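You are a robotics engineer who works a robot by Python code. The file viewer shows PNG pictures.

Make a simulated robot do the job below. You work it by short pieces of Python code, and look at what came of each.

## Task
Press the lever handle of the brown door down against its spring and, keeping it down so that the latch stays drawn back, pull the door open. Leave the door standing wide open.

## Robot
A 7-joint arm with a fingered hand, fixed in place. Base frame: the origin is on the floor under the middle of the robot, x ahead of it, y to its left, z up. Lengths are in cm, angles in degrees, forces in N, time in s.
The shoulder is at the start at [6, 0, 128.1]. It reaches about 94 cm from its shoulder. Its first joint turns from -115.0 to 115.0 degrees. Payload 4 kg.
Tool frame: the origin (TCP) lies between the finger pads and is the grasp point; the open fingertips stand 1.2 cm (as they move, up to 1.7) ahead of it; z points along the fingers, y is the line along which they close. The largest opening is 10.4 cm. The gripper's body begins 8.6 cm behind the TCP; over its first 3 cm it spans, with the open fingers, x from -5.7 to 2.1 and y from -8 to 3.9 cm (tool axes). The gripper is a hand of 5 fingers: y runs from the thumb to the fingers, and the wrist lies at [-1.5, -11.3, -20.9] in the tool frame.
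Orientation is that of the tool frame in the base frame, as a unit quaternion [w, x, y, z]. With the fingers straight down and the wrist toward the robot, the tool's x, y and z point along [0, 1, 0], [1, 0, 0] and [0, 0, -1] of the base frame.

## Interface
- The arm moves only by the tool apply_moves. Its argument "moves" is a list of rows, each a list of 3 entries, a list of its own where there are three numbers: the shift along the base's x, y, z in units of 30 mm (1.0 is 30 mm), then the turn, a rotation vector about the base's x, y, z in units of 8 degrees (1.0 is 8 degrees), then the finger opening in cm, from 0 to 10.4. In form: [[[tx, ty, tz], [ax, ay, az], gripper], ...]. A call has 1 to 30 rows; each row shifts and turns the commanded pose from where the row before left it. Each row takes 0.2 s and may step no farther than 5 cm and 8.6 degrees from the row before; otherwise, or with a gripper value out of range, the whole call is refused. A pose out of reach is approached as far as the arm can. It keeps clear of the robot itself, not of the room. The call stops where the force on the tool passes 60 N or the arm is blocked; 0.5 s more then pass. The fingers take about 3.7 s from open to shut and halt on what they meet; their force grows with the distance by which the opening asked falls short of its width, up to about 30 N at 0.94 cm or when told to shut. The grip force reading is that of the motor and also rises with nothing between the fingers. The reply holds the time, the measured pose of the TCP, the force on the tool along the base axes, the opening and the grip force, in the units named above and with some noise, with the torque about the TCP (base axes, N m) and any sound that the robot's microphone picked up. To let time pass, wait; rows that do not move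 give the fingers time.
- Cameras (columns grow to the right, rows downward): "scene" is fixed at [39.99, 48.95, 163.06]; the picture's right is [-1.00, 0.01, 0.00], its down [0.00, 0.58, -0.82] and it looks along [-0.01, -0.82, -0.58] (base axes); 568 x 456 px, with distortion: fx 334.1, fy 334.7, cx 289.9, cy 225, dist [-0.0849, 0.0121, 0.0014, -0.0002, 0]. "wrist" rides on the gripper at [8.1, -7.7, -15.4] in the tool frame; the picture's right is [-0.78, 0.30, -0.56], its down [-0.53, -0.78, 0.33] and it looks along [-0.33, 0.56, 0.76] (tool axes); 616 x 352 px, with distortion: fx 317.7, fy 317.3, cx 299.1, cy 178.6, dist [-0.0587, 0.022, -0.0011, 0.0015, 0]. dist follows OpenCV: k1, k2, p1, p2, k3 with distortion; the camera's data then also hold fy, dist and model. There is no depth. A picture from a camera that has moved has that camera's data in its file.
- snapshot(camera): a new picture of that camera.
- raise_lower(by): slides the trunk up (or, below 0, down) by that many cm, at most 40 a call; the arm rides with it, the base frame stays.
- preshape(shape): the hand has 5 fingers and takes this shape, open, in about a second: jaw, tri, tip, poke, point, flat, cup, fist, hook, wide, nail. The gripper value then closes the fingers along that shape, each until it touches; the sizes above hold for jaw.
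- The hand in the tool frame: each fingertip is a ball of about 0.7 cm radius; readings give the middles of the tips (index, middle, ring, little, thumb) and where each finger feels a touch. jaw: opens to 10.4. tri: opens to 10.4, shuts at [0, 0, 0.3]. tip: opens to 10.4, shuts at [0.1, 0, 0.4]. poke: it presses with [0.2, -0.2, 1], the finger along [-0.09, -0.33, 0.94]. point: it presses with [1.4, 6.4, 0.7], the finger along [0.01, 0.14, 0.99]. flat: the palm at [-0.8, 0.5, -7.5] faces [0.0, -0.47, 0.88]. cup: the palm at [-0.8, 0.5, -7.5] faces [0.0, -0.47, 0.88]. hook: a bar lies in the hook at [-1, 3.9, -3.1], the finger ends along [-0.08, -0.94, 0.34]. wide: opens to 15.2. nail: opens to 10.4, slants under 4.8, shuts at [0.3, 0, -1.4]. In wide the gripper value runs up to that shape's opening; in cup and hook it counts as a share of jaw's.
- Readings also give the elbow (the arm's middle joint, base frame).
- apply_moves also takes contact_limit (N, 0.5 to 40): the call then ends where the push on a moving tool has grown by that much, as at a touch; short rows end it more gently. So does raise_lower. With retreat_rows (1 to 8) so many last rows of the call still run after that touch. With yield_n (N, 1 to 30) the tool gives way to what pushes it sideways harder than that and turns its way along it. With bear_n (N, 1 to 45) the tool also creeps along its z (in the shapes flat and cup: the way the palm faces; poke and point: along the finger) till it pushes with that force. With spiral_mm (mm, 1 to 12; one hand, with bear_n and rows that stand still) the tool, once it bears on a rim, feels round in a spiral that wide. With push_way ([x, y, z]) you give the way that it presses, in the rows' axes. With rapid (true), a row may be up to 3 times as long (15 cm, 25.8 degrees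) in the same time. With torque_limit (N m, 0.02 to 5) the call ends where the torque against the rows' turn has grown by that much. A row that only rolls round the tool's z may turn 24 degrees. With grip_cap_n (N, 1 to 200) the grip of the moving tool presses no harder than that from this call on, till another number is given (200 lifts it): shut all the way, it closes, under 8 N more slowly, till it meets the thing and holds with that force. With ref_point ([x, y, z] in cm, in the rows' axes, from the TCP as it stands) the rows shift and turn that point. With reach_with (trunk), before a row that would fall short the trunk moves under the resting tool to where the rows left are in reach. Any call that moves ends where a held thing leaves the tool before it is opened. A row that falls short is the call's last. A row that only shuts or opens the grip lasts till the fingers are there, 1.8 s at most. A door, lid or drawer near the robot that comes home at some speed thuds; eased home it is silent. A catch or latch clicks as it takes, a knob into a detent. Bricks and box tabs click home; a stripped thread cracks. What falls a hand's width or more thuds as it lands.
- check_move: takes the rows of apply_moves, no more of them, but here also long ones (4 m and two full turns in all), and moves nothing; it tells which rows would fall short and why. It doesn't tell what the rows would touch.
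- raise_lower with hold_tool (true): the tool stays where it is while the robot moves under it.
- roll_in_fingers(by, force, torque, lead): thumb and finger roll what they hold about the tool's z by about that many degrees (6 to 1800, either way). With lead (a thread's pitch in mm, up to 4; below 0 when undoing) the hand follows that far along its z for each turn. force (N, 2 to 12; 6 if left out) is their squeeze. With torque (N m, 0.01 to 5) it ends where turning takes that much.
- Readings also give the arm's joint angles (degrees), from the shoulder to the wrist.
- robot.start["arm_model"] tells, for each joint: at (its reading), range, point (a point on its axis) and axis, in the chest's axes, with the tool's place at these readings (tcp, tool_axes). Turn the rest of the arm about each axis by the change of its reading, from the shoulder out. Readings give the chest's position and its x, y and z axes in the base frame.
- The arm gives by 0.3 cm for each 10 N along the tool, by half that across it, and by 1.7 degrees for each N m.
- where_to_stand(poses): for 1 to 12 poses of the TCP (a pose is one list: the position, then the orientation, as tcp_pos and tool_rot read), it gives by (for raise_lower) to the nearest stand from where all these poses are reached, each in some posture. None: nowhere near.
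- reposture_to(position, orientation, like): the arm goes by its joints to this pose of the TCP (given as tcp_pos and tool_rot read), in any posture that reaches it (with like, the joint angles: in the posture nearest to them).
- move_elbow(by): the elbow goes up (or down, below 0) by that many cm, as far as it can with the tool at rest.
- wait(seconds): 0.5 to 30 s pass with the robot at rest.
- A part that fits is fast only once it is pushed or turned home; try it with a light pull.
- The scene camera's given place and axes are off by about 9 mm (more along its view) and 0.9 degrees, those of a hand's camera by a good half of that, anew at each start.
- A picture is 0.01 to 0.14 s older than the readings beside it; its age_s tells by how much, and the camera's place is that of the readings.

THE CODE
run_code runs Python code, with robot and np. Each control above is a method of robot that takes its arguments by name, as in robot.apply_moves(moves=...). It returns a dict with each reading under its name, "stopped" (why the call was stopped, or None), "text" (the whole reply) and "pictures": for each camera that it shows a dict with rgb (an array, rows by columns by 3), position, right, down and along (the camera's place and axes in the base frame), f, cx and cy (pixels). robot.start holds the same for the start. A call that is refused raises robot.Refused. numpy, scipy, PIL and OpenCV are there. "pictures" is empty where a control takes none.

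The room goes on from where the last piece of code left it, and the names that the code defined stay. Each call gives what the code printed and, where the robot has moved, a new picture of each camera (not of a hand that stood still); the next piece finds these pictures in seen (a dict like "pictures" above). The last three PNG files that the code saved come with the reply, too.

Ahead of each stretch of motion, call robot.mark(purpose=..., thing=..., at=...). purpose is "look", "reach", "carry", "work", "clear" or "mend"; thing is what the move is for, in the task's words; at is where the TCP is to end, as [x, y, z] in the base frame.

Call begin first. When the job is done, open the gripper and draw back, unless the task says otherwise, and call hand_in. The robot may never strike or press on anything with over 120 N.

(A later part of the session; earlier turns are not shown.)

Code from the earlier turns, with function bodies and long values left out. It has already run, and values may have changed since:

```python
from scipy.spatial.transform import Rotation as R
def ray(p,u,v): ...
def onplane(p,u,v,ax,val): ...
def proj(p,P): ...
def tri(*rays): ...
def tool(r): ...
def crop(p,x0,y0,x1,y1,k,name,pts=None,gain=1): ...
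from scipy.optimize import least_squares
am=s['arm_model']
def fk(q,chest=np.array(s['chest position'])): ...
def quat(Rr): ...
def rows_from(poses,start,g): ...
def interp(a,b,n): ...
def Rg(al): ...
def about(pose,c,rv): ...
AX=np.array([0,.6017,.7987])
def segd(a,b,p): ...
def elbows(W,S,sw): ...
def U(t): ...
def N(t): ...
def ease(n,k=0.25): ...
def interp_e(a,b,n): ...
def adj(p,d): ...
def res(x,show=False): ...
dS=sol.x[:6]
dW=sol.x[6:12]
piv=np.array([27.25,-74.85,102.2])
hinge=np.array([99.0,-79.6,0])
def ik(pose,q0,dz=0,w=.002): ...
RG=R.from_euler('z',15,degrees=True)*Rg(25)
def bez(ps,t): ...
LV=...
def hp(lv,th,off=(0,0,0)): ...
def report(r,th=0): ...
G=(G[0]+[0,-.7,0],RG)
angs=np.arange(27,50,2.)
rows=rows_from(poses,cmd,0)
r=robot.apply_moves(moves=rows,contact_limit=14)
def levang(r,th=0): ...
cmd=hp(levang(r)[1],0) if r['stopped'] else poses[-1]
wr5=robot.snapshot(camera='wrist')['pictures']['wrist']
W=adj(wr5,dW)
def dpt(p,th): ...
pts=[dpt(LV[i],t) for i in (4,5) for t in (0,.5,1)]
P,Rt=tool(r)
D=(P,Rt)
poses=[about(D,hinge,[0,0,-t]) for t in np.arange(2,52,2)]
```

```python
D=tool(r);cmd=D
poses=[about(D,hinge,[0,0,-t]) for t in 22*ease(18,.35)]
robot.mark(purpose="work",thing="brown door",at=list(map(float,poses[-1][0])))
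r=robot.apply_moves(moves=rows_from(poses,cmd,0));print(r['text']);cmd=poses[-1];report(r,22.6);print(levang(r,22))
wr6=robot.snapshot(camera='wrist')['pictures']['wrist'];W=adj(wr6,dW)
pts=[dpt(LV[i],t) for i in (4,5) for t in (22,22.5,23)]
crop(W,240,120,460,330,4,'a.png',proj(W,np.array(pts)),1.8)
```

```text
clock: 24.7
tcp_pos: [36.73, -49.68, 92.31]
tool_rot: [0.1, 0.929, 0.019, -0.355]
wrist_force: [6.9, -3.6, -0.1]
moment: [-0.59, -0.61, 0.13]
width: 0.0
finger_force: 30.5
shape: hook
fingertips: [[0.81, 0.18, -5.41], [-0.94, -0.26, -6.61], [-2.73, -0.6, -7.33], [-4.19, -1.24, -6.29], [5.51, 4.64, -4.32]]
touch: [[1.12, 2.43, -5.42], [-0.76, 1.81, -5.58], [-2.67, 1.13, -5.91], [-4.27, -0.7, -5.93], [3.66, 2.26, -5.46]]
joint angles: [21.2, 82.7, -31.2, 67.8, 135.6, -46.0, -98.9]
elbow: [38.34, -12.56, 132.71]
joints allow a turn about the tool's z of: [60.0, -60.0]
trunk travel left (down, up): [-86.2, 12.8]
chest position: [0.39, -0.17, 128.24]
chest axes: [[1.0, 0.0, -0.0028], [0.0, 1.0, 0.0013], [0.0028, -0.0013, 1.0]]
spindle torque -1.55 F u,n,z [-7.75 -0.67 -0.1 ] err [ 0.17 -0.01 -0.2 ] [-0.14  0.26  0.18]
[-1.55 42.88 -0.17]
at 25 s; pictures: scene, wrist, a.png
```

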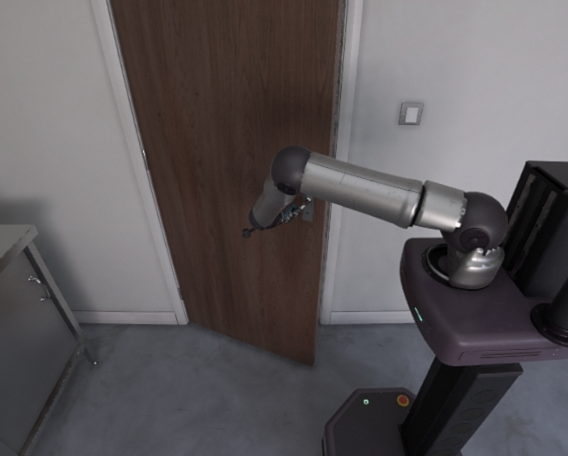

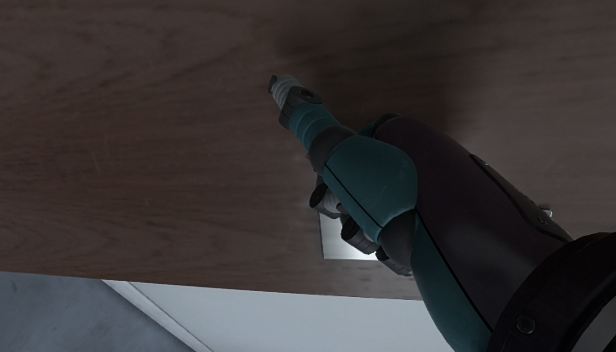

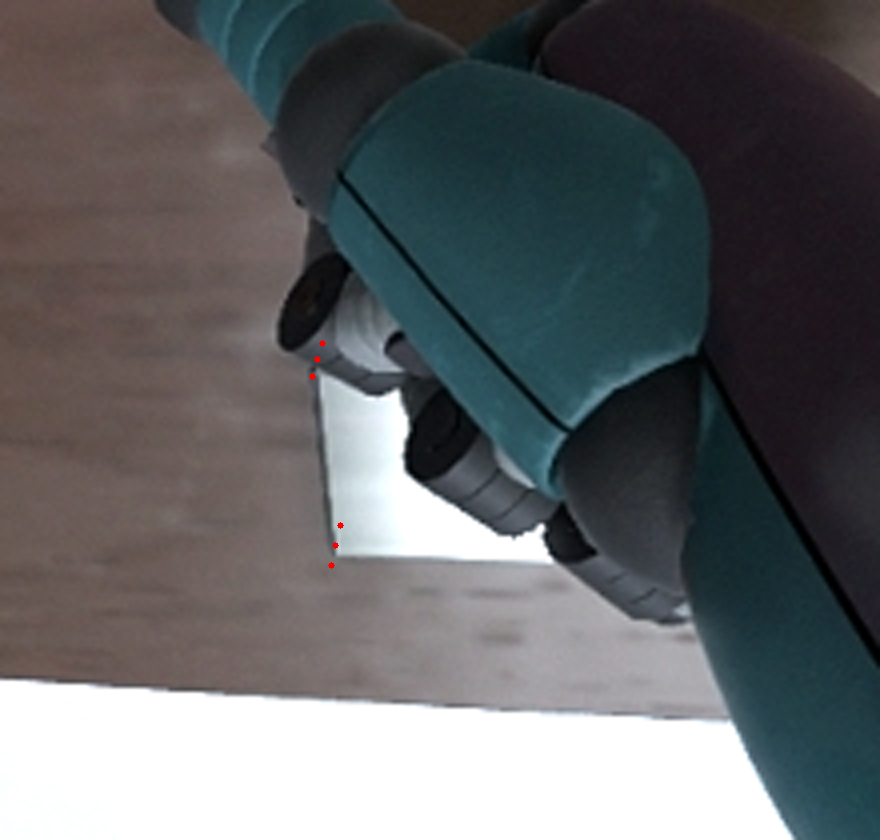

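```python
S6=adj(seen['scene'],dS)
e=onplane(S6,313,366.5,2,.8);print(e,np.linalg.norm((e-hinge)[:2]),np.degrees(np.arctan2(e[1]-hinge[1],hinge[0]-e[0])))
crop(S6,270,300,350,380,10,'a.png',None,1.8)
D0=about(D,hinge,[0,0,.75])   # grip pose in the frame of the shut door, lever down
D0=(D0[0]+[.15,0,0],D0[1])
def gp(up,th): return about(about(D0,piv,[0,-up,0]),hinge,[0,0,-th])
print(gp(42.7,0)[0],np.degrees((gp(42.7,0)[1]*RG.inv()).as_rotvec()))
def sm(t):t=np.clip(t,0,1);return t*t*(3-2*t)
def doord(p,th):
    d=np.atleast_2d(p)-hinge;u=d@U(th);n=d@N(th)
    du=u-78.3;dn=np.abs(n+2.9)-2.1
    return np.hypot(np.maximum(du,0),np.maximum(dn,0))+np.minimum(np.maximum(du,dn),0)
for te in (50,54,58):
    n=28;ths=22.75+(te-22.75)*ease(n,.3);ups=42*sm((np.arange(1,n+1)-13)/(n-13))
    poses=[gp(a,t) for a,t in zip(ups,ths)]
    last=poses[-1]
    print(te,robot.check_move(moves=rows_from(poses+[(last[0]+2*N(te)+[0,0,6],last[1]),(last[0]+5*N(te)+8*U(te)+[0,0,10],last[1])],cmd,0))['text'].split('\n')[0])
    q=np.array(r['joint angles'])
    for i,(p,t) in enumerate(zip(poses,ths)):
        q,e=ik(p,q);pts=fk(q)[2]
        if i%4==3:print(round(t),round(ups[i]),q.round(0),round(e,2),doord(np.linspace(pts[3],pts[5],20),t).min().round(1))
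```

```text
[ 26.57 -50.66   0.8 ] 77.99991802821708 21.780948522519562
[ 35.83 -76.14  96.94] [-1.57 -0.01 -0.14]
50 every row is in reach
25 0 [  20.   83.  -30.   66.  139.  -50. -100.] 0.0 22.7
29 0 [ 17.  83. -28.  64. 143. -58. -99.] 0.0 22.7
34 0 [ 13.  85. -26.  57. 148. -69. -99.] 0.0 22.7
39 4 [ 11.  87. -24.  48. 152. -79. -94.] 0.0 21.6
44 19 [  8.  89. -24.  39. 153. -85. -80.] 0.0 17.9
48 35 [  6.  92. -24.  30. 150. -90. -66.] 0.0 15.3
50 42 [  6.  95. -24.  22. 149. -95. -60.] 0.0 13.8
54 would fall short: row 23, 24, 25, 26, 27, 28, 29, 30 (row 23: joint 4 at its end (1 is at the shoulder); short by 0.9 cm and 2.0 degrees; another posture of the arm reaches the last pose; with reach_with the robot looks for a place from which the rows are in reach)
25 0 [ 19.  83. -30.  66. 139. -51. -99.] 0.0 22.7
30 0 [ 16.  83. -28.  63. 144. -60. -99.] 0.0 22.7
35 0 [ 13.  86. -25.  54. 150. -73. -98.] 0.0 22.7
41 4 [ 11.  90. -24.  41. 154. -86. -94.] 0.0 19.5
47 19 [ 10.  96. -23.  22. 154. -97. -81.] 0.0 14.4
52 35 [  10.  104.  -24.    2.  151. -106.  -70.] 1.02 10.7
54 42 [   8.  103.  -24.    2.  150. -106.  -62.] 2.28 9.9
58 would fall short: row 19, 20, 21, 22, 23, 24, 25, 26, 27, 28, 29, 30 (row 19: joint 4 at its end (1 is at the shoulder); short by 0.6 cm and 1.0 degrees; no clear posture reaches the last pose from here; it does with the tool turned by [3.0, -29.0, 8.0] degrees about the base axes; with reach_with the robot looks for a place from which the rows are in reach)
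25 0 [ 19.  83. -30.  66. 139. -51. -99.] 0.0 22.7
30 0 [ 15.  83. -27.  62. 145. -62. -99.] 0.0 22.7
37 0 [ 12.  87. -25.  51. 151. -77. -98.] 0.0 22.7
44 4 [ 11.  94. -23.  31. 156. -94. -94.] 0.0 17.1
50 19 [  12.  105.  -23.    2.  155. -109.  -83.] 1.35 10.7
55 35 [   8.  103.  -23.    2.  153. -108.  -67.] 4.12 8.7
58 42 [   6.  102.  -24.    2.  152. -107.  -59.] 5.79 7.9
at 25 s; pictures: scene, wrist, a.png
```

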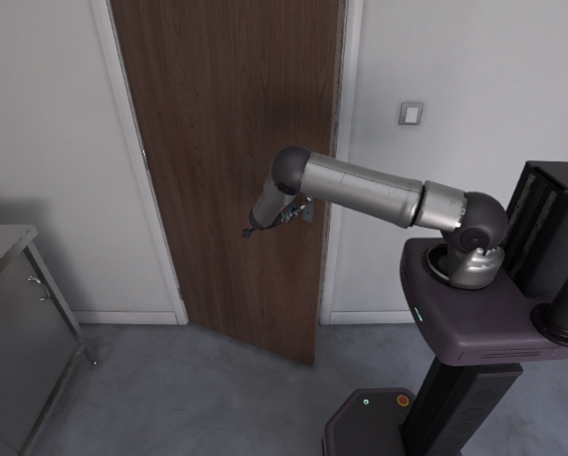

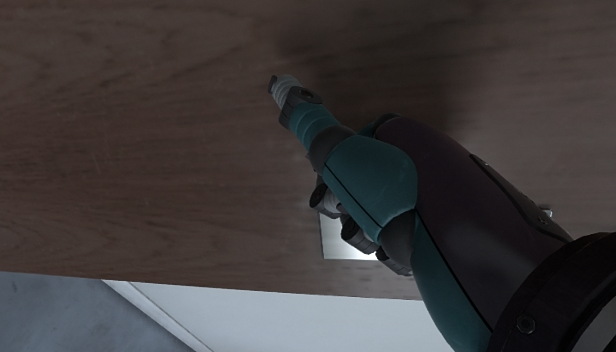

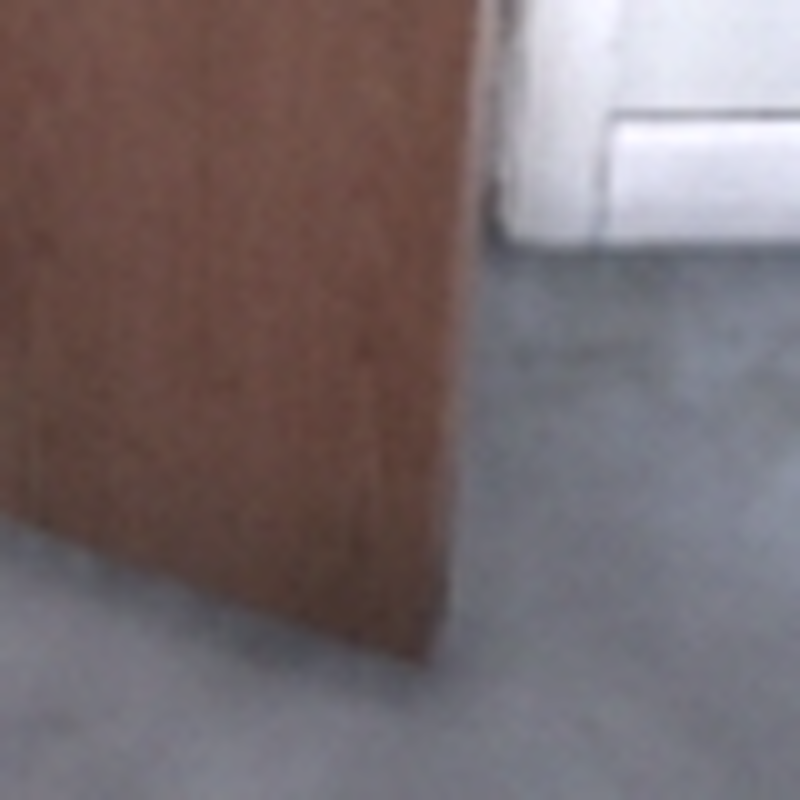

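```python
te=49;n=26;ths=22.75+(te-22.75)*ease(n,.35);ups=37*sm((np.arange(1,n+1)-14)/(n-14))
poses=[gp(a,t) for a,t in zip(ups,ths)]
rows=rows_from(poses,cmd,0)
c=robot.check_move(moves=rows)['text'];print(c)
if c.startswith('every'):
    robot.mark(purpose="work",thing="brown door",at=list(map(float,poses[-1][0])))
    r=robot.apply_moves(moves=rows);print(r['text']);cmd=poses[-1];report(r,te);print(levang(r,te-.75))
    wr7=robot.snapshot(camera='wrist')['pictures']['wrist'];W=adj(wr7,dW)
    pts=[dpt(LV[i],t) for i in (4,5) for t in (te-.5,te,te+.5)]
    crop(W,240,120,460,330,4,'a.png',proj(W,np.array(pts)),1.8)
    S7=adj(robot.snapshot(camera='scene')['pictures']['scene'],dS)
    crop(S7,100,200,340,400,5,'b.png',None,1.8)
```

```text
every row is in reach
fingertips at the last pose, as now bent (base frame): [[62.0, -28.3, 100.9], [61.2, -26.6, 102.0], [60.0, -25.2, 102.8], [58.8, -24.1, 101.8], [63.4, -34.7, 101.2]]
clock: 30.5
tcp_pos: [59.75, -29.32, 95.78]
tool_rot: [0.194, 0.935, -0.273, -0.118]
wrist_force: [3.4, -4.5, -4.2]
moment: [-0.65, -0.1, -0.05]
width: 0.01
finger_force: 30.2
shape: hook
fingertips: [[0.82, 0.01, -5.43], [-0.98, -0.28, -6.72], [-2.71, -0.47, -7.37], [-4.22, -1.29, -6.55], [5.43, 4.58, -4.23]]
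touch: [[1.14, 2.35, -5.31], [-0.88, 1.7, -5.63], [-2.69, 1.1, -6.02], [-4.37, -0.82, -6.26], [3.51, 1.99, -5.48]]
joint angles: [8.9, 92.3, -12.0, 27.1, 138.3, -94.3, -61.6]
elbow: [40.65, -5.52, 127.12]
joints allow a turn about the tool's z of: [0.0, -120.0]
trunk travel left (down, up): [-86.2, 12.8]
chest position: [0.34, -0.05, 128.4]
chest axes: [[1.0, 0.0, -0.0035], [0.0, 1.0, 0.0009], [0.0035, -0.0009, 1.0]]
spindle torque -0.58 F u,n,z [-5.63 -0.39 -4.2 ] err [-0.05 -0.09 -0.33] [0.04 0.8  0.06]
[-2.11  6.26 -0.77]
at 31 s; pictures: scene, wrist, a.png, b.png
```

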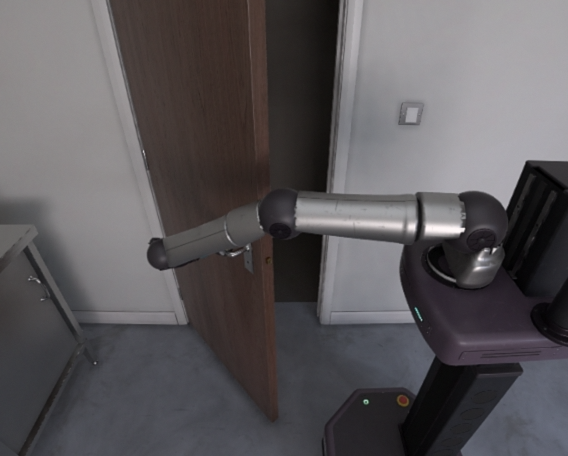

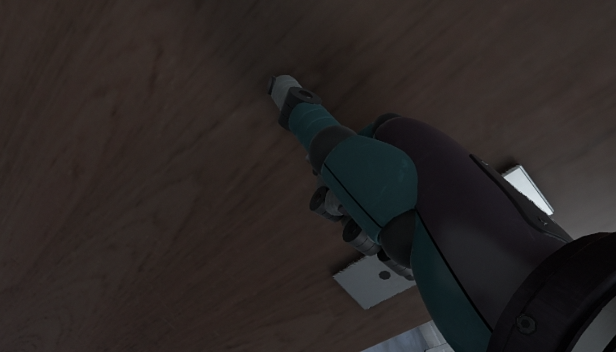

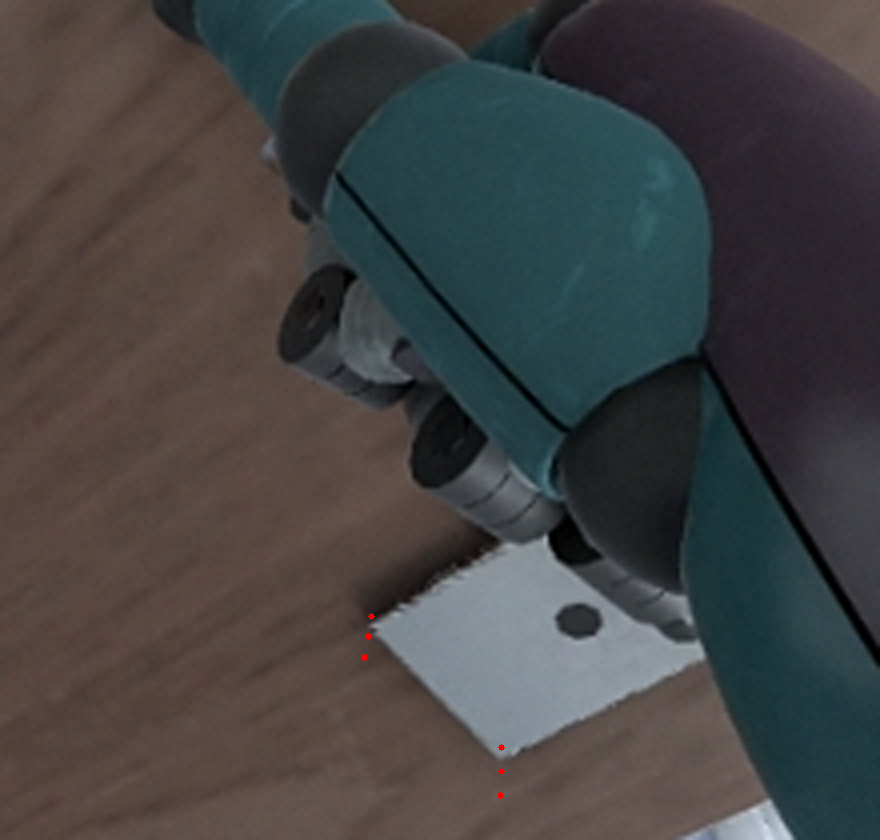

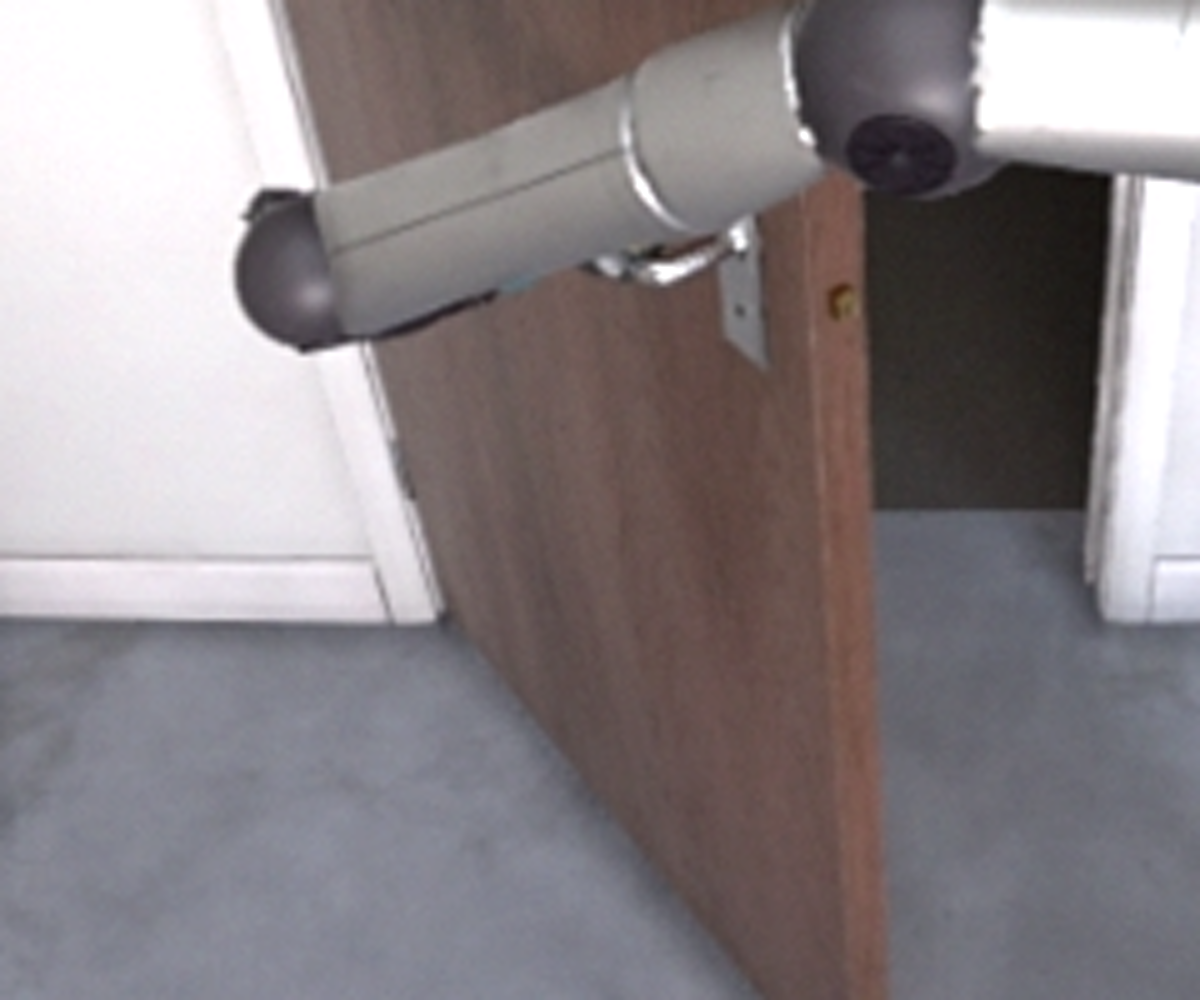

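```python
th=48.7
def dp(p,Rr,th):return about((np.array(p,float),Rr),hinge,[0,0,-th])
print(about(tool(r),hinge,[0,0,th])[0])
O=dp([35.7,-74.15,97.0],RG,th)
poses=interp(cmd,O,16)
rows=rows_from(poses,cmd,10.4)
more=[dp([35.7,-74.4,98.4],RG,th),dp([35.7,-74.4,101],RG,th),dp([33,-72.4,105],RG,th)]
c=robot.check_move(moves=rows_from(poses+more,cmd,10.4))['text'];print(c)
if c.startswith('every'):
    robot.mark(purpose="clear",thing="lever handle of the brown door",at=list(map(float,poses[-1][0])))
    r=robot.apply_moves(moves=rows);print(r['text']);cmd=poses[-1];report(r,th)
    wr8=robot.snapshot(camera='wrist')['pictures']['wrist'];W=adj(wr8,dW)
    pts=[dpt(LV[i],t) for i in (4,5) for t in (th-.5,th,th+.5)]
    crop(W,240,120,460,330,4,'a.png',proj(W,np.array(pts)),1.8)
    print(about(tool(r),hinge,[0,0,th])[0])
```

```text
[ 35.32 -75.9   95.78]
every row is in reach
fingertips at the last pose, as now bent (base frame): [[62.7, -23.9, 110.1], [61.7, -22.2, 111.1], [60.6, -20.9, 111.7], [59.5, -19.7, 110.6], [64.1, -30.3, 110.7]]
clock: 34.1
tcp_pos: [61.21, -28.25, 96.94]
tool_rot: [0.198, 0.936, -0.281, -0.075]
wrist_force: [-0.2, -0.1, 0.4]
moment: [0.03, -0.06, 0.01]
width: 3.98
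finger_force: 0.0
shape: hook
fingertips: [[0.83, 3.28, -1.71], [-1.05, 3.66, -1.05], [-2.92, 3.16, -1.6], [-4.64, 2.13, -3.02], [4.98, 4.87, -4.05]]
touch: [[1.33, 4.63, -3.21], -, -, -, -]
joint angles: [7.4, 90.0, -11.5, 29.4, 138.0, -92.4, -56.9]
elbow: [40.65, -4.37, 128.6]
joints allow a turn about the tool's z of: [10.0, -130.0]
trunk travel left (down, up): [-86.2, 12.8]
chest position: [0.33, -0.01, 128.3]
chest axes: [[1.0, 0.0, -0.0023], [0.0, 1.0, -0.0001], [0.0023, 0.0001, 1.0]]
heard: thud
spindle torque -0.05 F u,n,z [ 0.06 -0.22  0.4 ] err [-0.11  0.2  -0.06] [ 1.43  1.05 -0.09]
[ 35.48 -74.1   96.94]
at 34 s; pictures: scene, wrist, a.png
```

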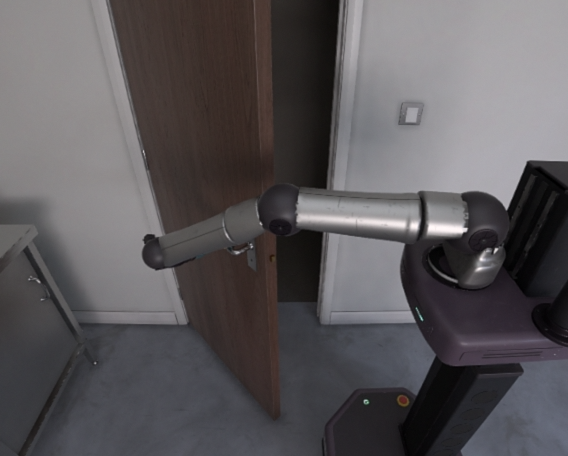

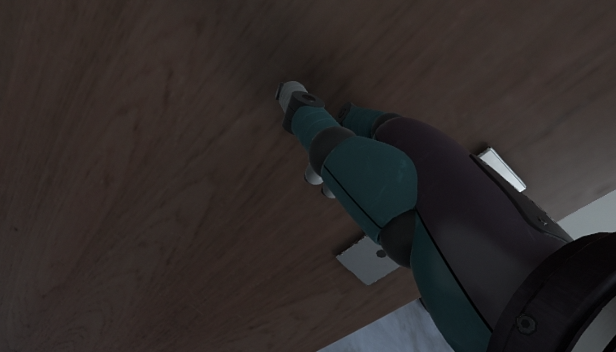

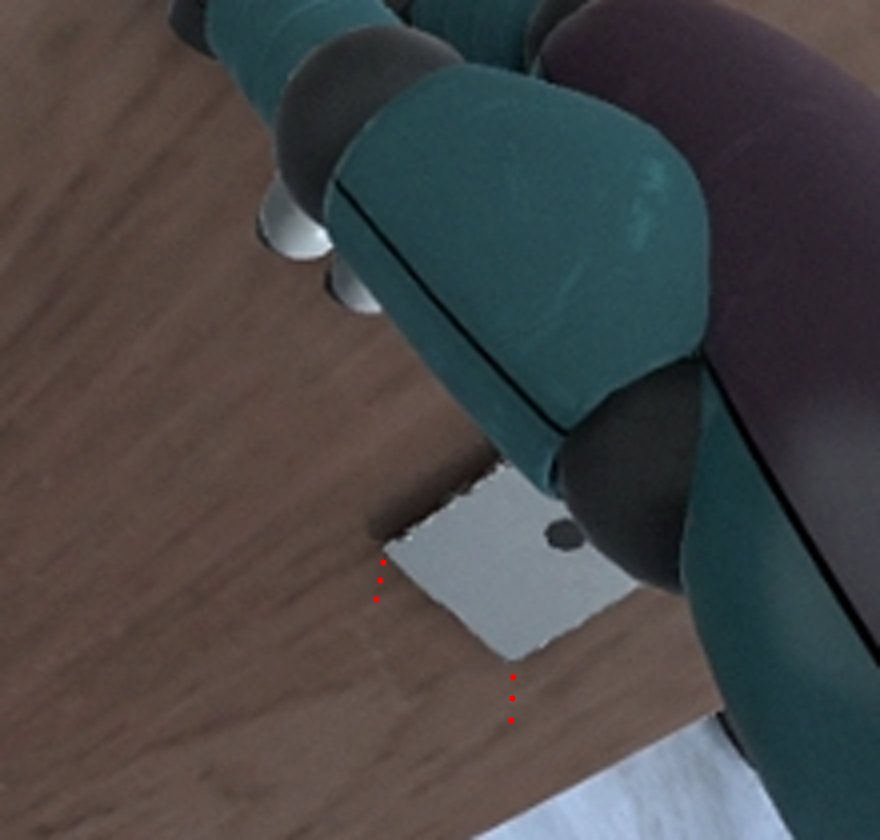

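```python
th=47.8
S8=adj(robot.snapshot(camera='scene')['pictures']['scene'],dS)
pts=[hinge+78*U(th)+n_*N(th)+[0,0,z] for z in (1,50,102,150) for n_ in (-.9,-4.9)]
crop(S8,200,0,340,440,3,'a.png',proj(S8,np.array(pts)),1.8)
# hand spheres (tool frame): centre, radius
HS=np.array([[-1,5.9,-1.5,1],[-1,6.6,-4.6,1],[1,5.8,-3,1],[-4.7,4.3,-4,1],[5,4.9,-4.1,1],[.8,3.3,-1.7,.8],[-1,3.7,-1,.8],[-4.6,2.1,-3,.8],[3.5,0,-7,1.6],[-4.5,0,-9,1.6],[8.1,-7.7,-15.4,3],[-1.5,-6,-14,4],[-1.5,-11.3,-20.9,4.5]])
def handclr(pose,th):return doord(pose[0]+pose[1].apply(HS[:,:3]),th)-HS[:,3]
X=dp([35.2,-74.2,101.5],RG,th)
q0,_=ik(X,np.array(r['joint angles']));print(q0,handclr(X,th))
# fast batched FK
AP=np.array(am['point']);AA=np.array(am['axis']);AA/=np.linalg.norm(AA,axis=1)[:,None];CH=np.array(r['chest position'])
def fkb(Q):
    n=len(Q);Rm=np.tile(np.eye(3),(n,1,1));t=np.zeros((n,3));pts=[]
    for i in range(7):
        pts.append(Rm@AP[i]+t+CH)
        Ri=R.from_rotvec(np.radians(Q[:,i]-am['at'][i])[:,None]*AA[i]).as_matrix()
        t=np.einsum('nij,nj->ni',Rm,AP[i]-Ri@AP[i])+t;Rm=Rm@Ri
    return Rm@np.array(am['tcp'])+t+CH,Rm@np.array(am['tool_axes']).T,np.stack(pts,1)
KN=np.array([-1,5.9,-1.5])
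NW=14;lo,hi=np.array(am['range']).T
def cost(x):
    Q=np.vstack([q0,x.reshape(NW,7)]);p,Rm,J=fkb(Q)
    H=p[:,None]+np.einsum('nij,kj->nki',Rm,HS[:,:3])
    cl=doord(H.reshape(-1,3),th).reshape(len(Q),-1)-HS[:,3]
    need=np.r_[0,2.5,[4.5]*(NW-3),3.5,2][:,None]
    fa=J[:,3][:,None]+(J[:,5]-J[:,3])[:,None]*np.linspace(0,1,6)[None,:,None]
    cf=doord(fa.reshape(-1,3),th)-4.5
    k=H[-1,0]
    goal=hinge+71*U(th)-8*N(th)+[0,0,120]
    dR=np.degrees(R.from_matrix(Rm[1:]@Rm[:-1].transpose(0,2,1)).as_rotvec())
    zmin=np.r_[0,104,106,[109]*3,[112]*(NW-5)][:,None]
    e=[(np.diff(Q,axis=0)*[.35,.35,.35,.2,.2,.2,.2]).ravel(),np.diff(p,axis=0).ravel(),.5*dR.ravel(),2*np.diff(p,2,axis=0).ravel(),np.diff(dR,axis=0).ravel(),
       8*np.maximum(need-cl,0).ravel(),8*np.maximum(5-cf,0),10*(k-goal)*[1,1,.2],
       8*np.maximum(cl[-1,0]+np.array([0,0,0,0,1,0,0,0,2,2,5,5,5])-cl[-1],0),
       5*np.maximum(zmin-(H[:,:,2]-HS[:,3]),0).ravel(),
       [1.0*(np.degrees(np.arctan2((Rm[-1]@AX)[1],(Rm[-1]@AX)[0]))+5)]]
    return np.concatenate(e)
qe=np.array([35,20,-15,130,120,60,-60.])
Qi=np.array([q0+(qe-q0)*t+np.sin(np.pi*t)*np.array([-10,-25,0,45,0,0,0]) for t in np.arange(1,NW+1)/NW])
o=least_squares(cost,np.clip(Qi,lo+9,hi-9).ravel(),bounds=(np.tile(lo+8,NW),np.tile(hi-8,NW)),max_nfev=60)
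Q=np.vstack([q0,o.x.reshape(NW,7)]);p_,Rm_,J_=fkb(Q)
for i in range(len(Q)):print(Q[i].round(0),p_[i].round(1),'ax',Rm_[i]@AX,'x',Rm_[i][:,0],round(handclr((p_[i],R.from_matrix(Rm_[i])),th).min(),1))
```

```text
[  6.32  81.   -11.92  40.91 136.38 -89.12 -54.92] [ 0.39  1.04  1.61  1.85  3.88  3.41  2.31  3.6   8.36  7.11 18.32 12.78
 19.74]
[  6.  81. -12.  41. 136. -89. -55.] [ 60.5 -28.6 101.6] ax [-0.48 -0.74 -0.47] x [ 0.84 -0.54 -0.  ] 0.7
[  2.  72. -14.  55. 139. -79. -57.] [ 60.8 -25.8 103.9] ax [-0.37 -0.76 -0.54] x [ 0.9  -0.43 -0.01] 2.7
[ -2.  63. -17.  66. 141. -70. -59.] [ 60.8 -23.  106.1] ax [-0.25 -0.76 -0.61] x [ 0.95 -0.3  -0.01] 4.5
[ -6.  56. -20.  76. 143. -60. -63.] [ 60.3 -20.6 108.1] ax [-0.12 -0.73 -0.67] x [ 0.98 -0.18  0.02] 5.1
[-10.  48. -22.  86. 144. -50. -67.] [ 59.4 -18.3 109.7] ax [ 0.01 -0.69 -0.73] x [ 1.   -0.05  0.05] 5.5
[-13.  42. -25.  95. 145. -39. -71.] [ 58.2 -16.  111. ] ax [ 0.13 -0.62 -0.77] x [0.99 0.08 0.11] 5.7
[-16.  36. -28. 103. 147. -29. -76.] [ 56.7 -13.9 112. ] ax [ 0.25 -0.54 -0.8 ] x [0.96 0.2  0.17] 5.8
[-18.  31. -30. 111. 149. -18. -81.] [ 55.  -11.7 112.4] ax [ 0.37 -0.45 -0.81] x [0.92 0.31 0.25] 6.0
[-20.  27. -33. 119. 150.  -7. -87.] [ 53.2  -9.7 112.6] ax [ 0.47 -0.35 -0.81] x [0.86 0.4  0.33] 6.2
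[-21.  24. -35. 126. 153.   4. -93.] [ 51.2  -7.9 112.7] ax [ 0.57 -0.27 -0.78] x [0.78 0.47 0.41] 6.8
[-22.  22. -36. 133. 154.  15. -99.] [ 49.2  -6.5 113. ] ax [ 0.66 -0.2  -0.73] x [0.7  0.54 0.48] 7.5
[ -21.   21.  -38.  138.  156.   26. -105.] [ 47.3  -6.1 113.4] ax [ 0.73 -0.16 -0.67] x [0.61 0.59 0.53] 7.7
[ -20.   21.  -41.  143.  156.   37. -110.] [ 45.9  -7.3 114.2] ax [ 0.79 -0.16 -0.59] x [0.54 0.63 0.56] 6.6
[ -13.   24.  -43.  144.  155.   48. -115.] [ 45.5 -11.6 115.5] ax [ 0.84 -0.22 -0.49] x [0.5  0.66 0.56] 2.9
[   1.   33.  -48.  135.  145.   61. -109.] [ 46.7 -22.4 117.2] ax [ 0.88 -0.3  -0.38] x [0.47 0.69 0.55] -2.4
at 34 s; pictures: a.png
```

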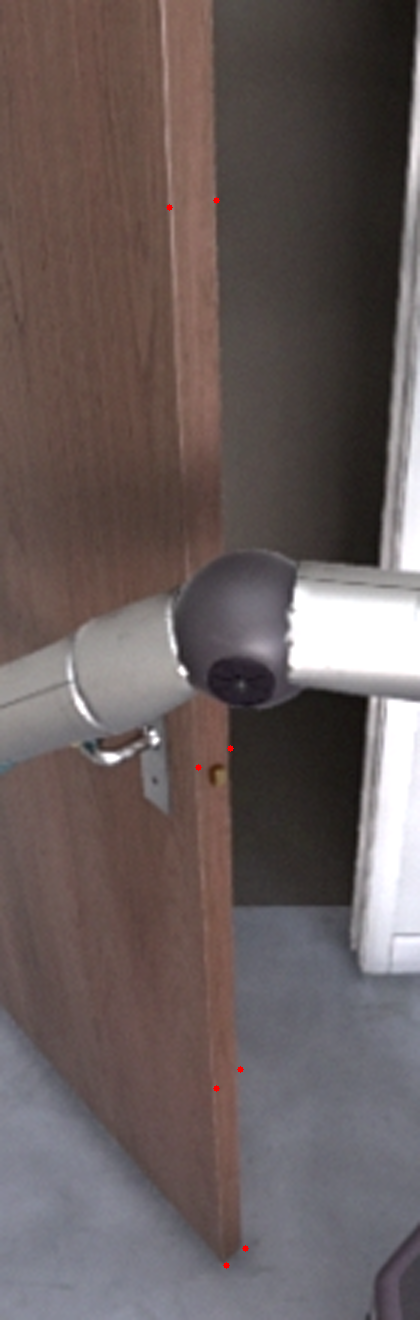

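```python
from scipy.interpolate import CubicSpline
def Rh(az,pit,roll):
    a=np.array([np.cos(np.radians(az))*np.cos(np.radians(pit)),np.sin(np.radians(az))*np.cos(np.radians(pit)),np.sin(np.radians(pit))])
    l=np.cross([0,0,1],a);l/=np.linalg.norm(l);x=R.from_rotvec(a*np.radians(roll)).apply(l)
    return R.align_vectors([a,x],[AX,[1,0,0]])[0]
NW=22
keys=np.array([[*X[0],-122.8,-28,0],[53,-15,112,-85,-48,5],[39,-16,114,-45,-52,15],[36,-27,115,-20,-42,30],[43,-33,116,-5,-28,45]])
cs=CubicSpline([0,.3,.58,.8,1],keys);Qi=[];q=q0
for t in np.arange(1,NW+1)/NW:
    k=cs(t);q,e=ik((k[:3],Rh(*k[3:])),q,w=.05);Qi.append(q)
def cost(x):
    Q=np.vstack([q0,x.reshape(NW,7)]);p,Rm,J=fkb(Q)
    H=p[:,None]+np.einsum('nij,kj->nki',Rm,HS[:,:3])
    cl=doord(H.reshape(-1,3),th).reshape(len(Q),-1)-HS[:,3]
    need=np.r_[0,2,3,[4]*(NW-4),3,2][:,None]
    fa=J[:,3][:,None]+(J[:,5]-J[:,3])[:,None]*np.linspace(0,1,6)[None,:,None]
    cf=doord(fa.reshape(-1,3),th)-4.5
    goal=hinge+70*U(th)-8*N(th)+[0,0,120]
    dR=np.degrees(R.from_matrix(Rm[1:]@Rm[:-1].transpose(0,2,1)).as_rotvec())
    zmin=np.r_[0,105,107,[109]*3,[112]*(NW-5)][:,None]
    e=[(np.diff(Q,axis=0)*[.3,.3,.8,.2,.3,.2,.2]).ravel(),2*np.diff(p,axis=0).ravel(),.7*dR.ravel(),5*np.diff(p,2,axis=0).ravel(),2*np.diff(dR,axis=0).ravel(),
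       20*np.maximum(np.linalg.norm(np.diff(p,axis=0),axis=1)-3.3,0),
       15*np.maximum(need-cl,0).ravel(),8*np.maximum(5-cf,0),20*(H[-1,0]-goal)*[1,1,.1],
       15*np.maximum(cl[-1,0]+np.array([0,0,0,0,1,.3,0,0,2,2,5,5,5])-cl[-1],0),
       5*np.maximum(zmin-(H[:,:,2]-HS[:,3]),0).ravel(),
       [1.0*(np.degrees(np.arctan2((Rm[-1]@AX)[1],(Rm[-1]@AX)[0]))+0)]]
    return np.concatenate(e)
o=least_squares(cost,np.clip(Qi,lo+9,hi-9).ravel(),bounds=(np.tile(lo+8,NW),np.tile(hi-8,NW)),max_nfev=80)
Q=np.vstack([q0,o.x.reshape(NW,7)]);p_,Rm_,J_=fkb(Q)
for i in range(len(Q)):print(Q[i].round(0),p_[i].round(1),'ax',Rm_[i]@AX,'x',Rm_[i][:,0],round(handclr((p_[i],R.from_matrix(Rm_[i])),th).min(),1))
way=[(p_[i],R.from_matrix(Rm_[i])) for i in range(1,len(Q))]
print(handclr(way[-1],th))
print(robot.check_move(moves=rows_from([X]+way,cmd,10.4))['text'])
```

```text
[  6.  81. -12.  41. 136. -89. -55.] [ 60.5 -28.6 101.6] ax [-0.48 -0.74 -0.47] x [ 0.84 -0.54 -0.  ] 0.7
[  3.  73. -11.  54. 135. -83. -53.] [ 60.  -26.  103.6] ax [-0.41 -0.76 -0.5 ] x [ 0.88 -0.48  0.01] 2.0
[  1.  65. -11.  64. 134. -78. -51.] [ 59.3 -23.4 105.6] ax [-0.33 -0.77 -0.54] x [ 0.91 -0.41  0.02] 3.1
[ -2.  58. -10.  74. 133. -73. -49.] [ 58.2 -20.9 107.4] ax [-0.26 -0.78 -0.58] x [ 0.94 -0.34  0.04] 4.0
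[ -4.  51.  -9.  83. 132. -67. -47.] [ 56.9 -18.5 108.9] ax [-0.17 -0.77 -0.62] x [ 0.96 -0.27  0.06] 4.4
[ -6.  45.  -9.  91. 130. -62. -46.] [ 55.3 -16.2 110.2] ax [-0.09 -0.75 -0.66] x [ 0.98 -0.2   0.09] 4.3
[ -7.  38.  -8.  99. 128. -57. -44.] [ 53.5 -14.1 111.3] ax [-0.01 -0.72 -0.69] x [ 0.98 -0.13  0.13] 4.5
[ -8.  32.  -8. 107. 126. -51. -42.] [ 51.6 -12.4 112.2] ax [ 0.08 -0.68 -0.73] x [ 0.98 -0.07  0.17] 4.2
[ -8.  26.  -7. 115. 123. -45. -40.] [ 49.6 -11.  112.9] ax [ 0.16 -0.63 -0.76] x [ 0.98 -0.01  0.21] 4.0
[ -6.  20.  -7. 122. 120. -38. -39.] [ 47.4 -10.4 113.6] ax [ 0.24 -0.57 -0.79] x [0.96 0.04 0.26] 4.0
[ -3.  14.  -7. 129. 116. -30. -39.] [ 45.2 -10.4 114.2] ax [ 0.32 -0.49 -0.81] x [0.94 0.09 0.32] 4.0
[  2.   9.  -8. 135. 111. -20. -39.] [ 43.  -10.9 114.7] ax [ 0.4  -0.42 -0.82] x [0.92 0.13 0.38] 4.4
[ 10.   4.  -8. 139. 106. -10. -41.] [ 40.9 -11.8 115.3] ax [ 0.47 -0.34 -0.82] x [0.88 0.16 0.44] 4.4
[ 19.   1.  -9. 143. 101.   1. -45.] [ 39.  -12.9 115.9] ax [ 0.53 -0.27 -0.8 ] x [0.85 0.17 0.5 ] 4.0
[ 30.   0. -10. 144.  96.  13. -48.] [ 37.2 -14.3 116.5] ax [ 0.6  -0.2  -0.78] x [0.8  0.18 0.57] 4.1
[ 40.   2. -11. 144.  92.  25. -53.] [ 35.7 -15.9 117.1] ax [ 0.66 -0.15 -0.74] x [0.75 0.18 0.63] 4.0
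[ 49.   5. -12. 143.  91.  36. -59.] [ 34.7 -17.5 117.7] ax [ 0.72 -0.1  -0.69] x [0.69 0.18 0.7 ] 3.9
[ 55.  10. -13. 140.  91.  45. -63.] [ 34.5 -19.3 118.2] ax [ 0.78 -0.07 -0.63] x [0.63 0.17 0.76] 4.0
[ 58.  15. -13. 137.  92.  53. -66.] [ 35.1 -21.3 118.8] ax [ 0.83 -0.04 -0.56] x [0.56 0.16 0.81] 4.0
[ 60.  21. -13. 132.  94.  60. -67.] [ 36.4 -23.2 119.3] ax [ 0.87 -0.   -0.49] x [0.48 0.15 0.86] 4.3
[ 60.  26. -12. 127.  96.  65. -67.] [ 38.2 -24.9 119.8] ax [ 0.91  0.03 -0.41] x [0.41 0.15 0.9 ] 3.9
[ 59.  32. -12. 122.  98.  71. -67.] [ 40.6 -26.4 120.3] ax [ 0.94  0.07 -0.33] x [0.32 0.14 0.94] 3.1
[ 58.  37. -11. 116. 101.  75. -66.] [ 43.2 -27.7 120.8] ax [ 0.96  0.11 -0.25] x [0.24 0.13 0.96] 1.9
[ 2.1   5.08  3.03  5.52  3.07  2.08  1.87  4.77  5.76  9.78 12.02 11.87
 19.27]
would fall short: row 17, 18, 19, 20, 21, 22, 23 (row 17: the arm would meet the robot's body; short by 1.5 cm and 4.0 degrees; another posture of the arm reaches the last pose; with reach_with the robot looks for a place from which the rows are in reach)
fingertips at the last pose, as now bent (base frame): [[44.4, -31.1, 121.9], [44.7, -31.1, 119.9], [43.5, -31.4, 118.3], [41.4, -31.9, 117.0], [44.9, -33.1, 126.5]]
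at 34 s; pictures: scene, wrist
```

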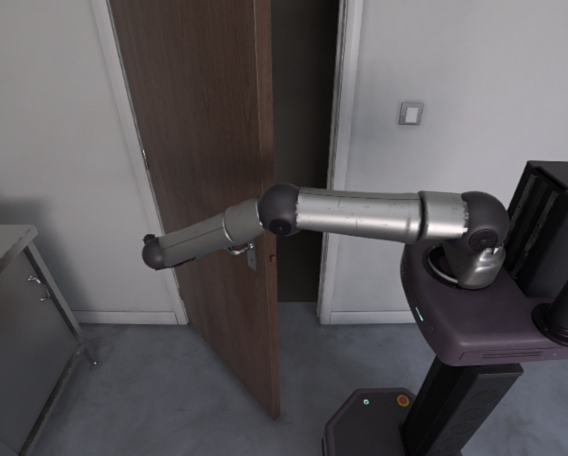

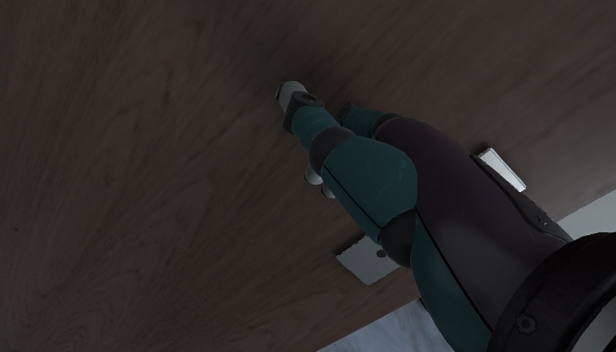

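```python
sols={}
xs=o.x.copy()
for j2,j4 in ((8,138),(14,132),(18,127)):
    l2=lo+8;h2=hi-8;l2[1]=j2;h2[3]=j4
    o2=least_squares(cost,np.clip(xs.reshape(NW,7),l2+.5,h2-.5).ravel(),bounds=(np.tile(l2,NW),np.tile(h2,NW)),max_nfev=60)
    xs=o2.x
    Q=np.vstack([q0,o2.x.reshape(NW,7)]);p_,Rm_,J_=fkb(Q)
    way=[(p_[i],R.from_matrix(Rm_[i])) for i in range(1,len(Q))];sols[j4]=(Q,way)
    print(j2,j4,robot.check_move(moves=rows_from([X]+way,cmd,10.4))['text'].split('\n')[0])
    for i in range(0,len(Q),2):print(Q[i].round(0),p_[i].round(1),'ax',Rm_[i]@AX,'x',Rm_[i][:,0],round(handclr((p_[i],R.from_matrix(Rm_[i])),th).min(),1))
```

```text
8 138 would fall short: row 16, 17, 18, 19, 20, 21 (row 16: the arm would meet the robot's body; short by 1.3 cm and 2.0 degrees; another posture of the arm reaches the last pose; with reach_with the robot looks for a place from which the rows are in reach)
[  6.  81. -12.  41. 136. -89. -55.] [ 60.5 -28.6 101.6] ax [-0.48 -0.74 -0.47] x [ 0.84 -0.54 -0.  ] 0.7
[  1.  63. -10.  67. 134. -74. -51.] [ 59.5 -23.5 105.7] ax [-0.29 -0.77 -0.57] x [ 0.92 -0.38  0.03] 3.1
[ -3.  48.  -9.  86. 130. -61. -48.] [ 57.4 -18.5 109.2] ax [-0.09 -0.74 -0.67] x [ 0.97 -0.21  0.1 ] 4.1
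[ -4.  34.  -8. 104. 126. -46. -45.] [ 54.3 -14.2 111.6] ax [ 0.12 -0.65 -0.75] x [ 0.98 -0.04  0.19] 4.0
[ -2.  23.  -7. 119. 118. -29. -42.] [ 50.5 -11.  112.7] ax [ 0.32 -0.49 -0.81] x [0.95 0.1  0.31] 4.1
[  5.  14.  -7. 131. 107. -10. -40.] [ 46.3  -9.4 113.4] ax [ 0.47 -0.29 -0.83] x [0.88 0.2  0.43] 4.0
[ 20.  10.  -9. 138.  93.  13. -40.] [ 42.2 -10.2 114.3] ax [ 0.57 -0.09 -0.82] x [0.81 0.25 0.54] 4.0
[ 38.  11. -10. 138.  84.  34. -48.] [ 38.4 -12.9 115.5] ax [ 0.65  0.06 -0.76] x [0.73 0.25 0.64] 4.0
[ 53.  15. -12. 138.  83.  50. -61.] [ 35.  -16.2 116.8] ax [ 0.75  0.11 -0.65] x [0.62 0.23 0.75] 4.0
[ 62.  22. -12. 133.  86.  63. -69.] [ 34.4 -20.3 118. ] ax [ 0.85  0.11 -0.51] x [0.49 0.19 0.85] 4.0
[ 62.  30. -12. 125.  93.  71. -70.] [ 37.5 -24.5 119.2] ax [ 0.92  0.11 -0.37] x [0.35 0.18 0.92] 4.0
[ 59.  38. -11. 116. 101.  77. -70.] [ 43.1 -27.8 120.3] ax [ 0.97  0.12 -0.23] x [0.21 0.17 0.96] 1.9
14 132 would fall short: row 16, 17, 18, 19, 20, 21, 22, 23 (row 16: the arm would meet the robot's body; short by 2.7 cm and 4.0 degrees; another posture of the arm reaches the last pose; with reach_with the robot looks for a place from which the rows are in reach)
[  6.  81. -12.  41. 136. -89. -55.] [ 60.5 -28.6 101.6] ax [-0.48 -0.74 -0.47] x [ 0.84 -0.54 -0.  ] 0.7
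[  1.  61. -10.  70. 133. -70. -50.] [ 59.8 -23.6 105.8] ax [-0.24 -0.77 -0.59] x [ 0.94 -0.33  0.06] 3.3
[ -2.  45.  -9.  91. 127. -52. -48.] [ 58.2 -18.7 109.5] ax [ 0.03 -0.71 -0.7 ] x [ 0.98 -0.11  0.15] 4.2
[ -1.  31.  -8. 108. 120. -33. -45.] [ 55.4 -14.5 111.9] ax [ 0.28 -0.57 -0.78] x [0.95 0.09 0.28] 4.2
[  5.  21.  -8. 122. 109. -11. -43.] [ 51.8 -11.3 113.1] ax [ 0.48 -0.34 -0.81] x [0.88 0.23 0.42] 4.0
[ 15.  16.  -9. 130.  95.  12. -41.] [ 47.5  -9.6 114.1] ax [ 0.59 -0.07 -0.81] x [0.78 0.31 0.54] 4.4
[ 28.  16. -10. 132.  83.  34. -44.] [ 43.   -9.4 115.2] ax [ 0.62  0.17 -0.76] x [0.69 0.33 0.64] 4.0
[ 42.  18. -12. 132.  77.  51. -52.] [ 38.7 -11.6 116.3] ax [ 0.67  0.3  -0.68] x [0.61 0.31 0.73] 4.0
[ 55.  22. -13. 132.  77.  63. -62.] [ 35.1 -15.5 117.3] ax [ 0.77  0.3  -0.57] x [0.51 0.26 0.82] 4.1
[ 63.  27. -13. 128.  81.  72. -70.] [ 34.1 -20.1 118.3] ax [ 0.86  0.24 -0.45] x [0.4  0.22 0.89] 3.9
[ 63.  33. -12. 122.  90.  76. -72.] [ 37.3 -24.6 119.3] ax [ 0.93  0.17 -0.33] x [0.29 0.2  0.94] 3.9
[ 58.  39. -11. 115. 102.  79. -72.] [ 43.  -27.8 120.2] ax [ 0.97  0.12 -0.21] x [0.18 0.19 0.96] 1.9
18 127 would fall short: row 16, 17, 18, 19, 20, 21, 22, 23 (row 16: the arm would meet the robot's body; short by 3.0 cm and 4.0 degrees; another posture of the arm reaches the last pose; with reach_with the robot looks for a place from which the rows are in reach)
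[  6.  81. -12.  41. 136. -89. -55.] [ 60.5 -28.6 101.6] ax [-0.48 -0.74 -0.47] x [ 0.84 -0.54 -0.  ] 0.7
[  1.  60. -10.  71. 132. -67. -50.] [ 60.1 -23.6 105.9] ax [-0.2  -0.77 -0.6 ] x [ 0.95 -0.3   0.07] 3.4
[ -1.  44.  -9.  93. 125. -47. -48.] [ 58.5 -18.8 109.6] ax [ 0.1  -0.7  -0.71] x [ 0.98 -0.05  0.18] 4.2
[  1.  30.  -9. 110. 115. -25. -45.] [ 55.8 -14.7 112.1] ax [ 0.37 -0.51 -0.78] x [0.93 0.17 0.33] 4.2
[  9.  22.  -9. 122. 102.  -1. -43.] [ 52.3 -11.5 113.3] ax [ 0.55 -0.24 -0.8 ] x [0.82 0.31 0.47] 4.0
[ 20.  19. -10. 127.  87.  24. -42.] [ 48.   -9.8 114.4] ax [ 0.62  0.06 -0.78] x [0.71 0.37 0.59] 4.1
[ 32.  21. -12. 127.  77.  46. -45.] [ 43.1  -9.7 115.6] ax [ 0.61  0.31 -0.72] x [0.62 0.37 0.69] 4.2
[ 44.  23. -13. 127.  71.  61. -52.] [ 38.2 -11.7 116.7] ax [ 0.64  0.44 -0.63] x [0.55 0.32 0.77] 4.0
[ 56.  26. -14. 127.  71.  70. -61.] [ 34.5 -15.7 117.6] ax [ 0.74  0.41 -0.53] x [0.47 0.26 0.85] 4.0
[ 63.  30. -14. 125.  77.  76. -67.] [ 33.8 -20.4 118.6] ax [ 0.85  0.32 -0.43] x [0.38 0.21 0.9 ] 3.9
[ 62.  34. -13. 120.  88.  78. -69.] [ 37.1 -24.8 119.5] ax [ 0.92  0.21 -0.33] x [0.29 0.18 0.94] 4.0
[ 58.  39. -12. 115. 101.  79. -71.] [ 43.  -27.8 120.3] ax [ 0.97  0.13 -0.22] x [0.19 0.18 0.96] 1.9
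at 34 s; pictures: scene, wrist
```

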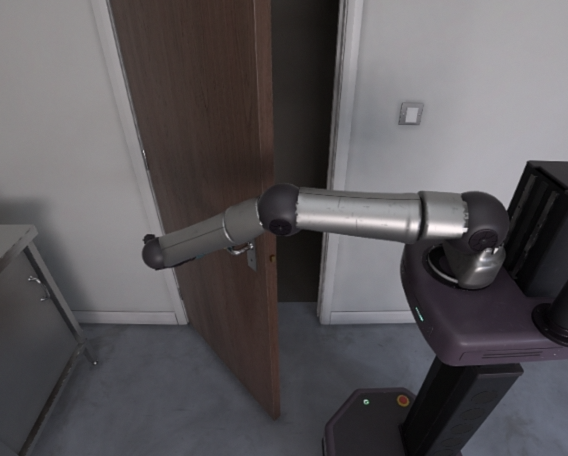

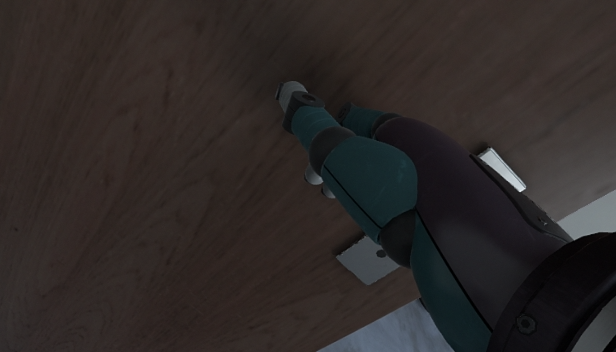

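```python
def mkway(keys,n=26):
    keys=np.array(keys,float)
    d=np.r_[0,np.cumsum(np.hypot(np.linalg.norm(np.diff(keys[:,:3],axis=0),axis=1),.3*np.linalg.norm(np.diff(keys[:,3:],axis=0),axis=1)))]
    cs=CubicSpline(d/d[-1],keys,bc_type='natural')
    return [(cs(t)[:3],Rh(*cs(t)[3:])) for t in np.arange(1,n+1)/n]
K0=[*X[0],-122.8,-28,0]
def endkey(az,pit,roll,u=70,z=118,gap=2):
    Rr=Rh(az,pit,roll);p=hinge+u*U(th)-12*N(th)+[0,0,z]-Rr.apply(KN)
    p=p+N(th)*(handclr((p,Rr),th).min()-gap);return [*p,az,pit,roll]
C={
'a':[K0,[55,-17,109,-100,-48,5],[43,-13,111,-75,-60,10],[34,-20,112,-50,-60,20],[35,-27,113,-28,-50,35],endkey(-10,-30,55)],
'b':[K0,[55,-17,109,-100,-48,5],[43,-13,111,-75,-60,10],[34,-20,112,-50,-60,20],[35,-27,113,-30,-52,35],endkey(-15,-40,50)],
'c':[K0,[55,-17,109,-105,-40,10],[43,-13,111,-85,-48,25],[34,-20,112,-62,-48,40],[35,-27,114,-40,-40,55],endkey(-15,-25,70)],
'd':[K0,[55,-17,108,-95,-50,5],[43,-13,108,-60,-62,10],[35,-20,109,-35,-60,25],[36,-26,111,-20,-50,40],endkey(-10,-35,55,z=115)],
}
for k,v in C.items():
    way=mkway(v);q=q0;qs=[]
    for p in way:q,e=ik(p,q);qs.append(q)
    qs=np.array(qs)
    print(k,np.array([handclr(p,th).min() for p in way]).round(1),qs.min(0).round(),qs.max(0).round(),handclr(way[-1],th))
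    print('  ',robot.check_move(moves=rows_from([X]+way,cmd,10.4))['text'].split('\n')[0])
```

```text
a [1.2 2.  2.7 3.2 3.4 3.4 2.9 2.7 1.9 1.2 1.6 2.4 2.9 2.4 2.6 2.5 2.1 2.
 2.4 3.1 3.6 3.7 3.5 3.1 2.6 2. ] [  -3.    9.  -22.   52.  104.  -83. -137.] [ 78.  74.  23. 138. 164.  38. -51.] [ 4.44  6.68  4.09  8.73  2.    3.37  4.16  8.02  4.23 11.28  7.68 10.78
 16.99]
   every row is in reach
b [1.2 1.9 2.6 3.2 3.4 3.4 3.  2.8 2.2 1.3 1.3 2.2 2.7 2.6 2.5 2.6 2.4 2.
 2.1 2.7 3.5 3.8 3.7 3.3 2.7 2. ] [  -3.    9.  -21.   51.  129.  -83. -164.] [112.  74.  66. 138. 164.   1. -51.] [ 5.41  7.28  4.66  9.72  2.    4.05  5.13  9.06  3.88 11.51  5.1   9.78
 14.91]
   would fall short: row 27 (row 27: joint 1, 5 at its end (1 is at the shoulder); short by 1.0 cm and 2.0 degrees; another posture of the arm reaches the last pose; with reach_with the robot looks for a place from which the rows are in reach)
c [1.3 2.2 2.9 3.5 3.8 3.6 3.1 2.3 2.6 2.8 2.9 2.7 3.4 3.8 4.  4.6 5.4 6.3
 7.  7.6 7.8 7.3 6.4 5.2 3.7 2. ] [ -8.  11. -32.  51. -55. -85. -52.] [ 31.  75.  -7. 147. 136. -21. 102.] [ 3.25  5.98  3.45  6.72  2.09  2.    2.44  5.45  3.29  8.95  6.9   9.02
 15.75]
   every row is in reach
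d [1.1 1.8 2.5 2.9 3.2 3.2 2.9 2.5 2.3 2.5 1.9 1.2 1.2 1.8 2.2 2.3 2.5 2.1
 1.3 0.8 1.3 2.  2.4 2.4 2.3 2. ] [ -2.  17. -32.  52. 103. -83. -89.] [ 34.  74.  -9. 137. 137.  55. -51.] [ 4.76  6.87  4.28  9.09  2.    3.62  4.51  8.43  4.19 11.46  6.61 10.51
 16.26]
   every row is in reach
at 34 s; pictures: scene, wrist
```

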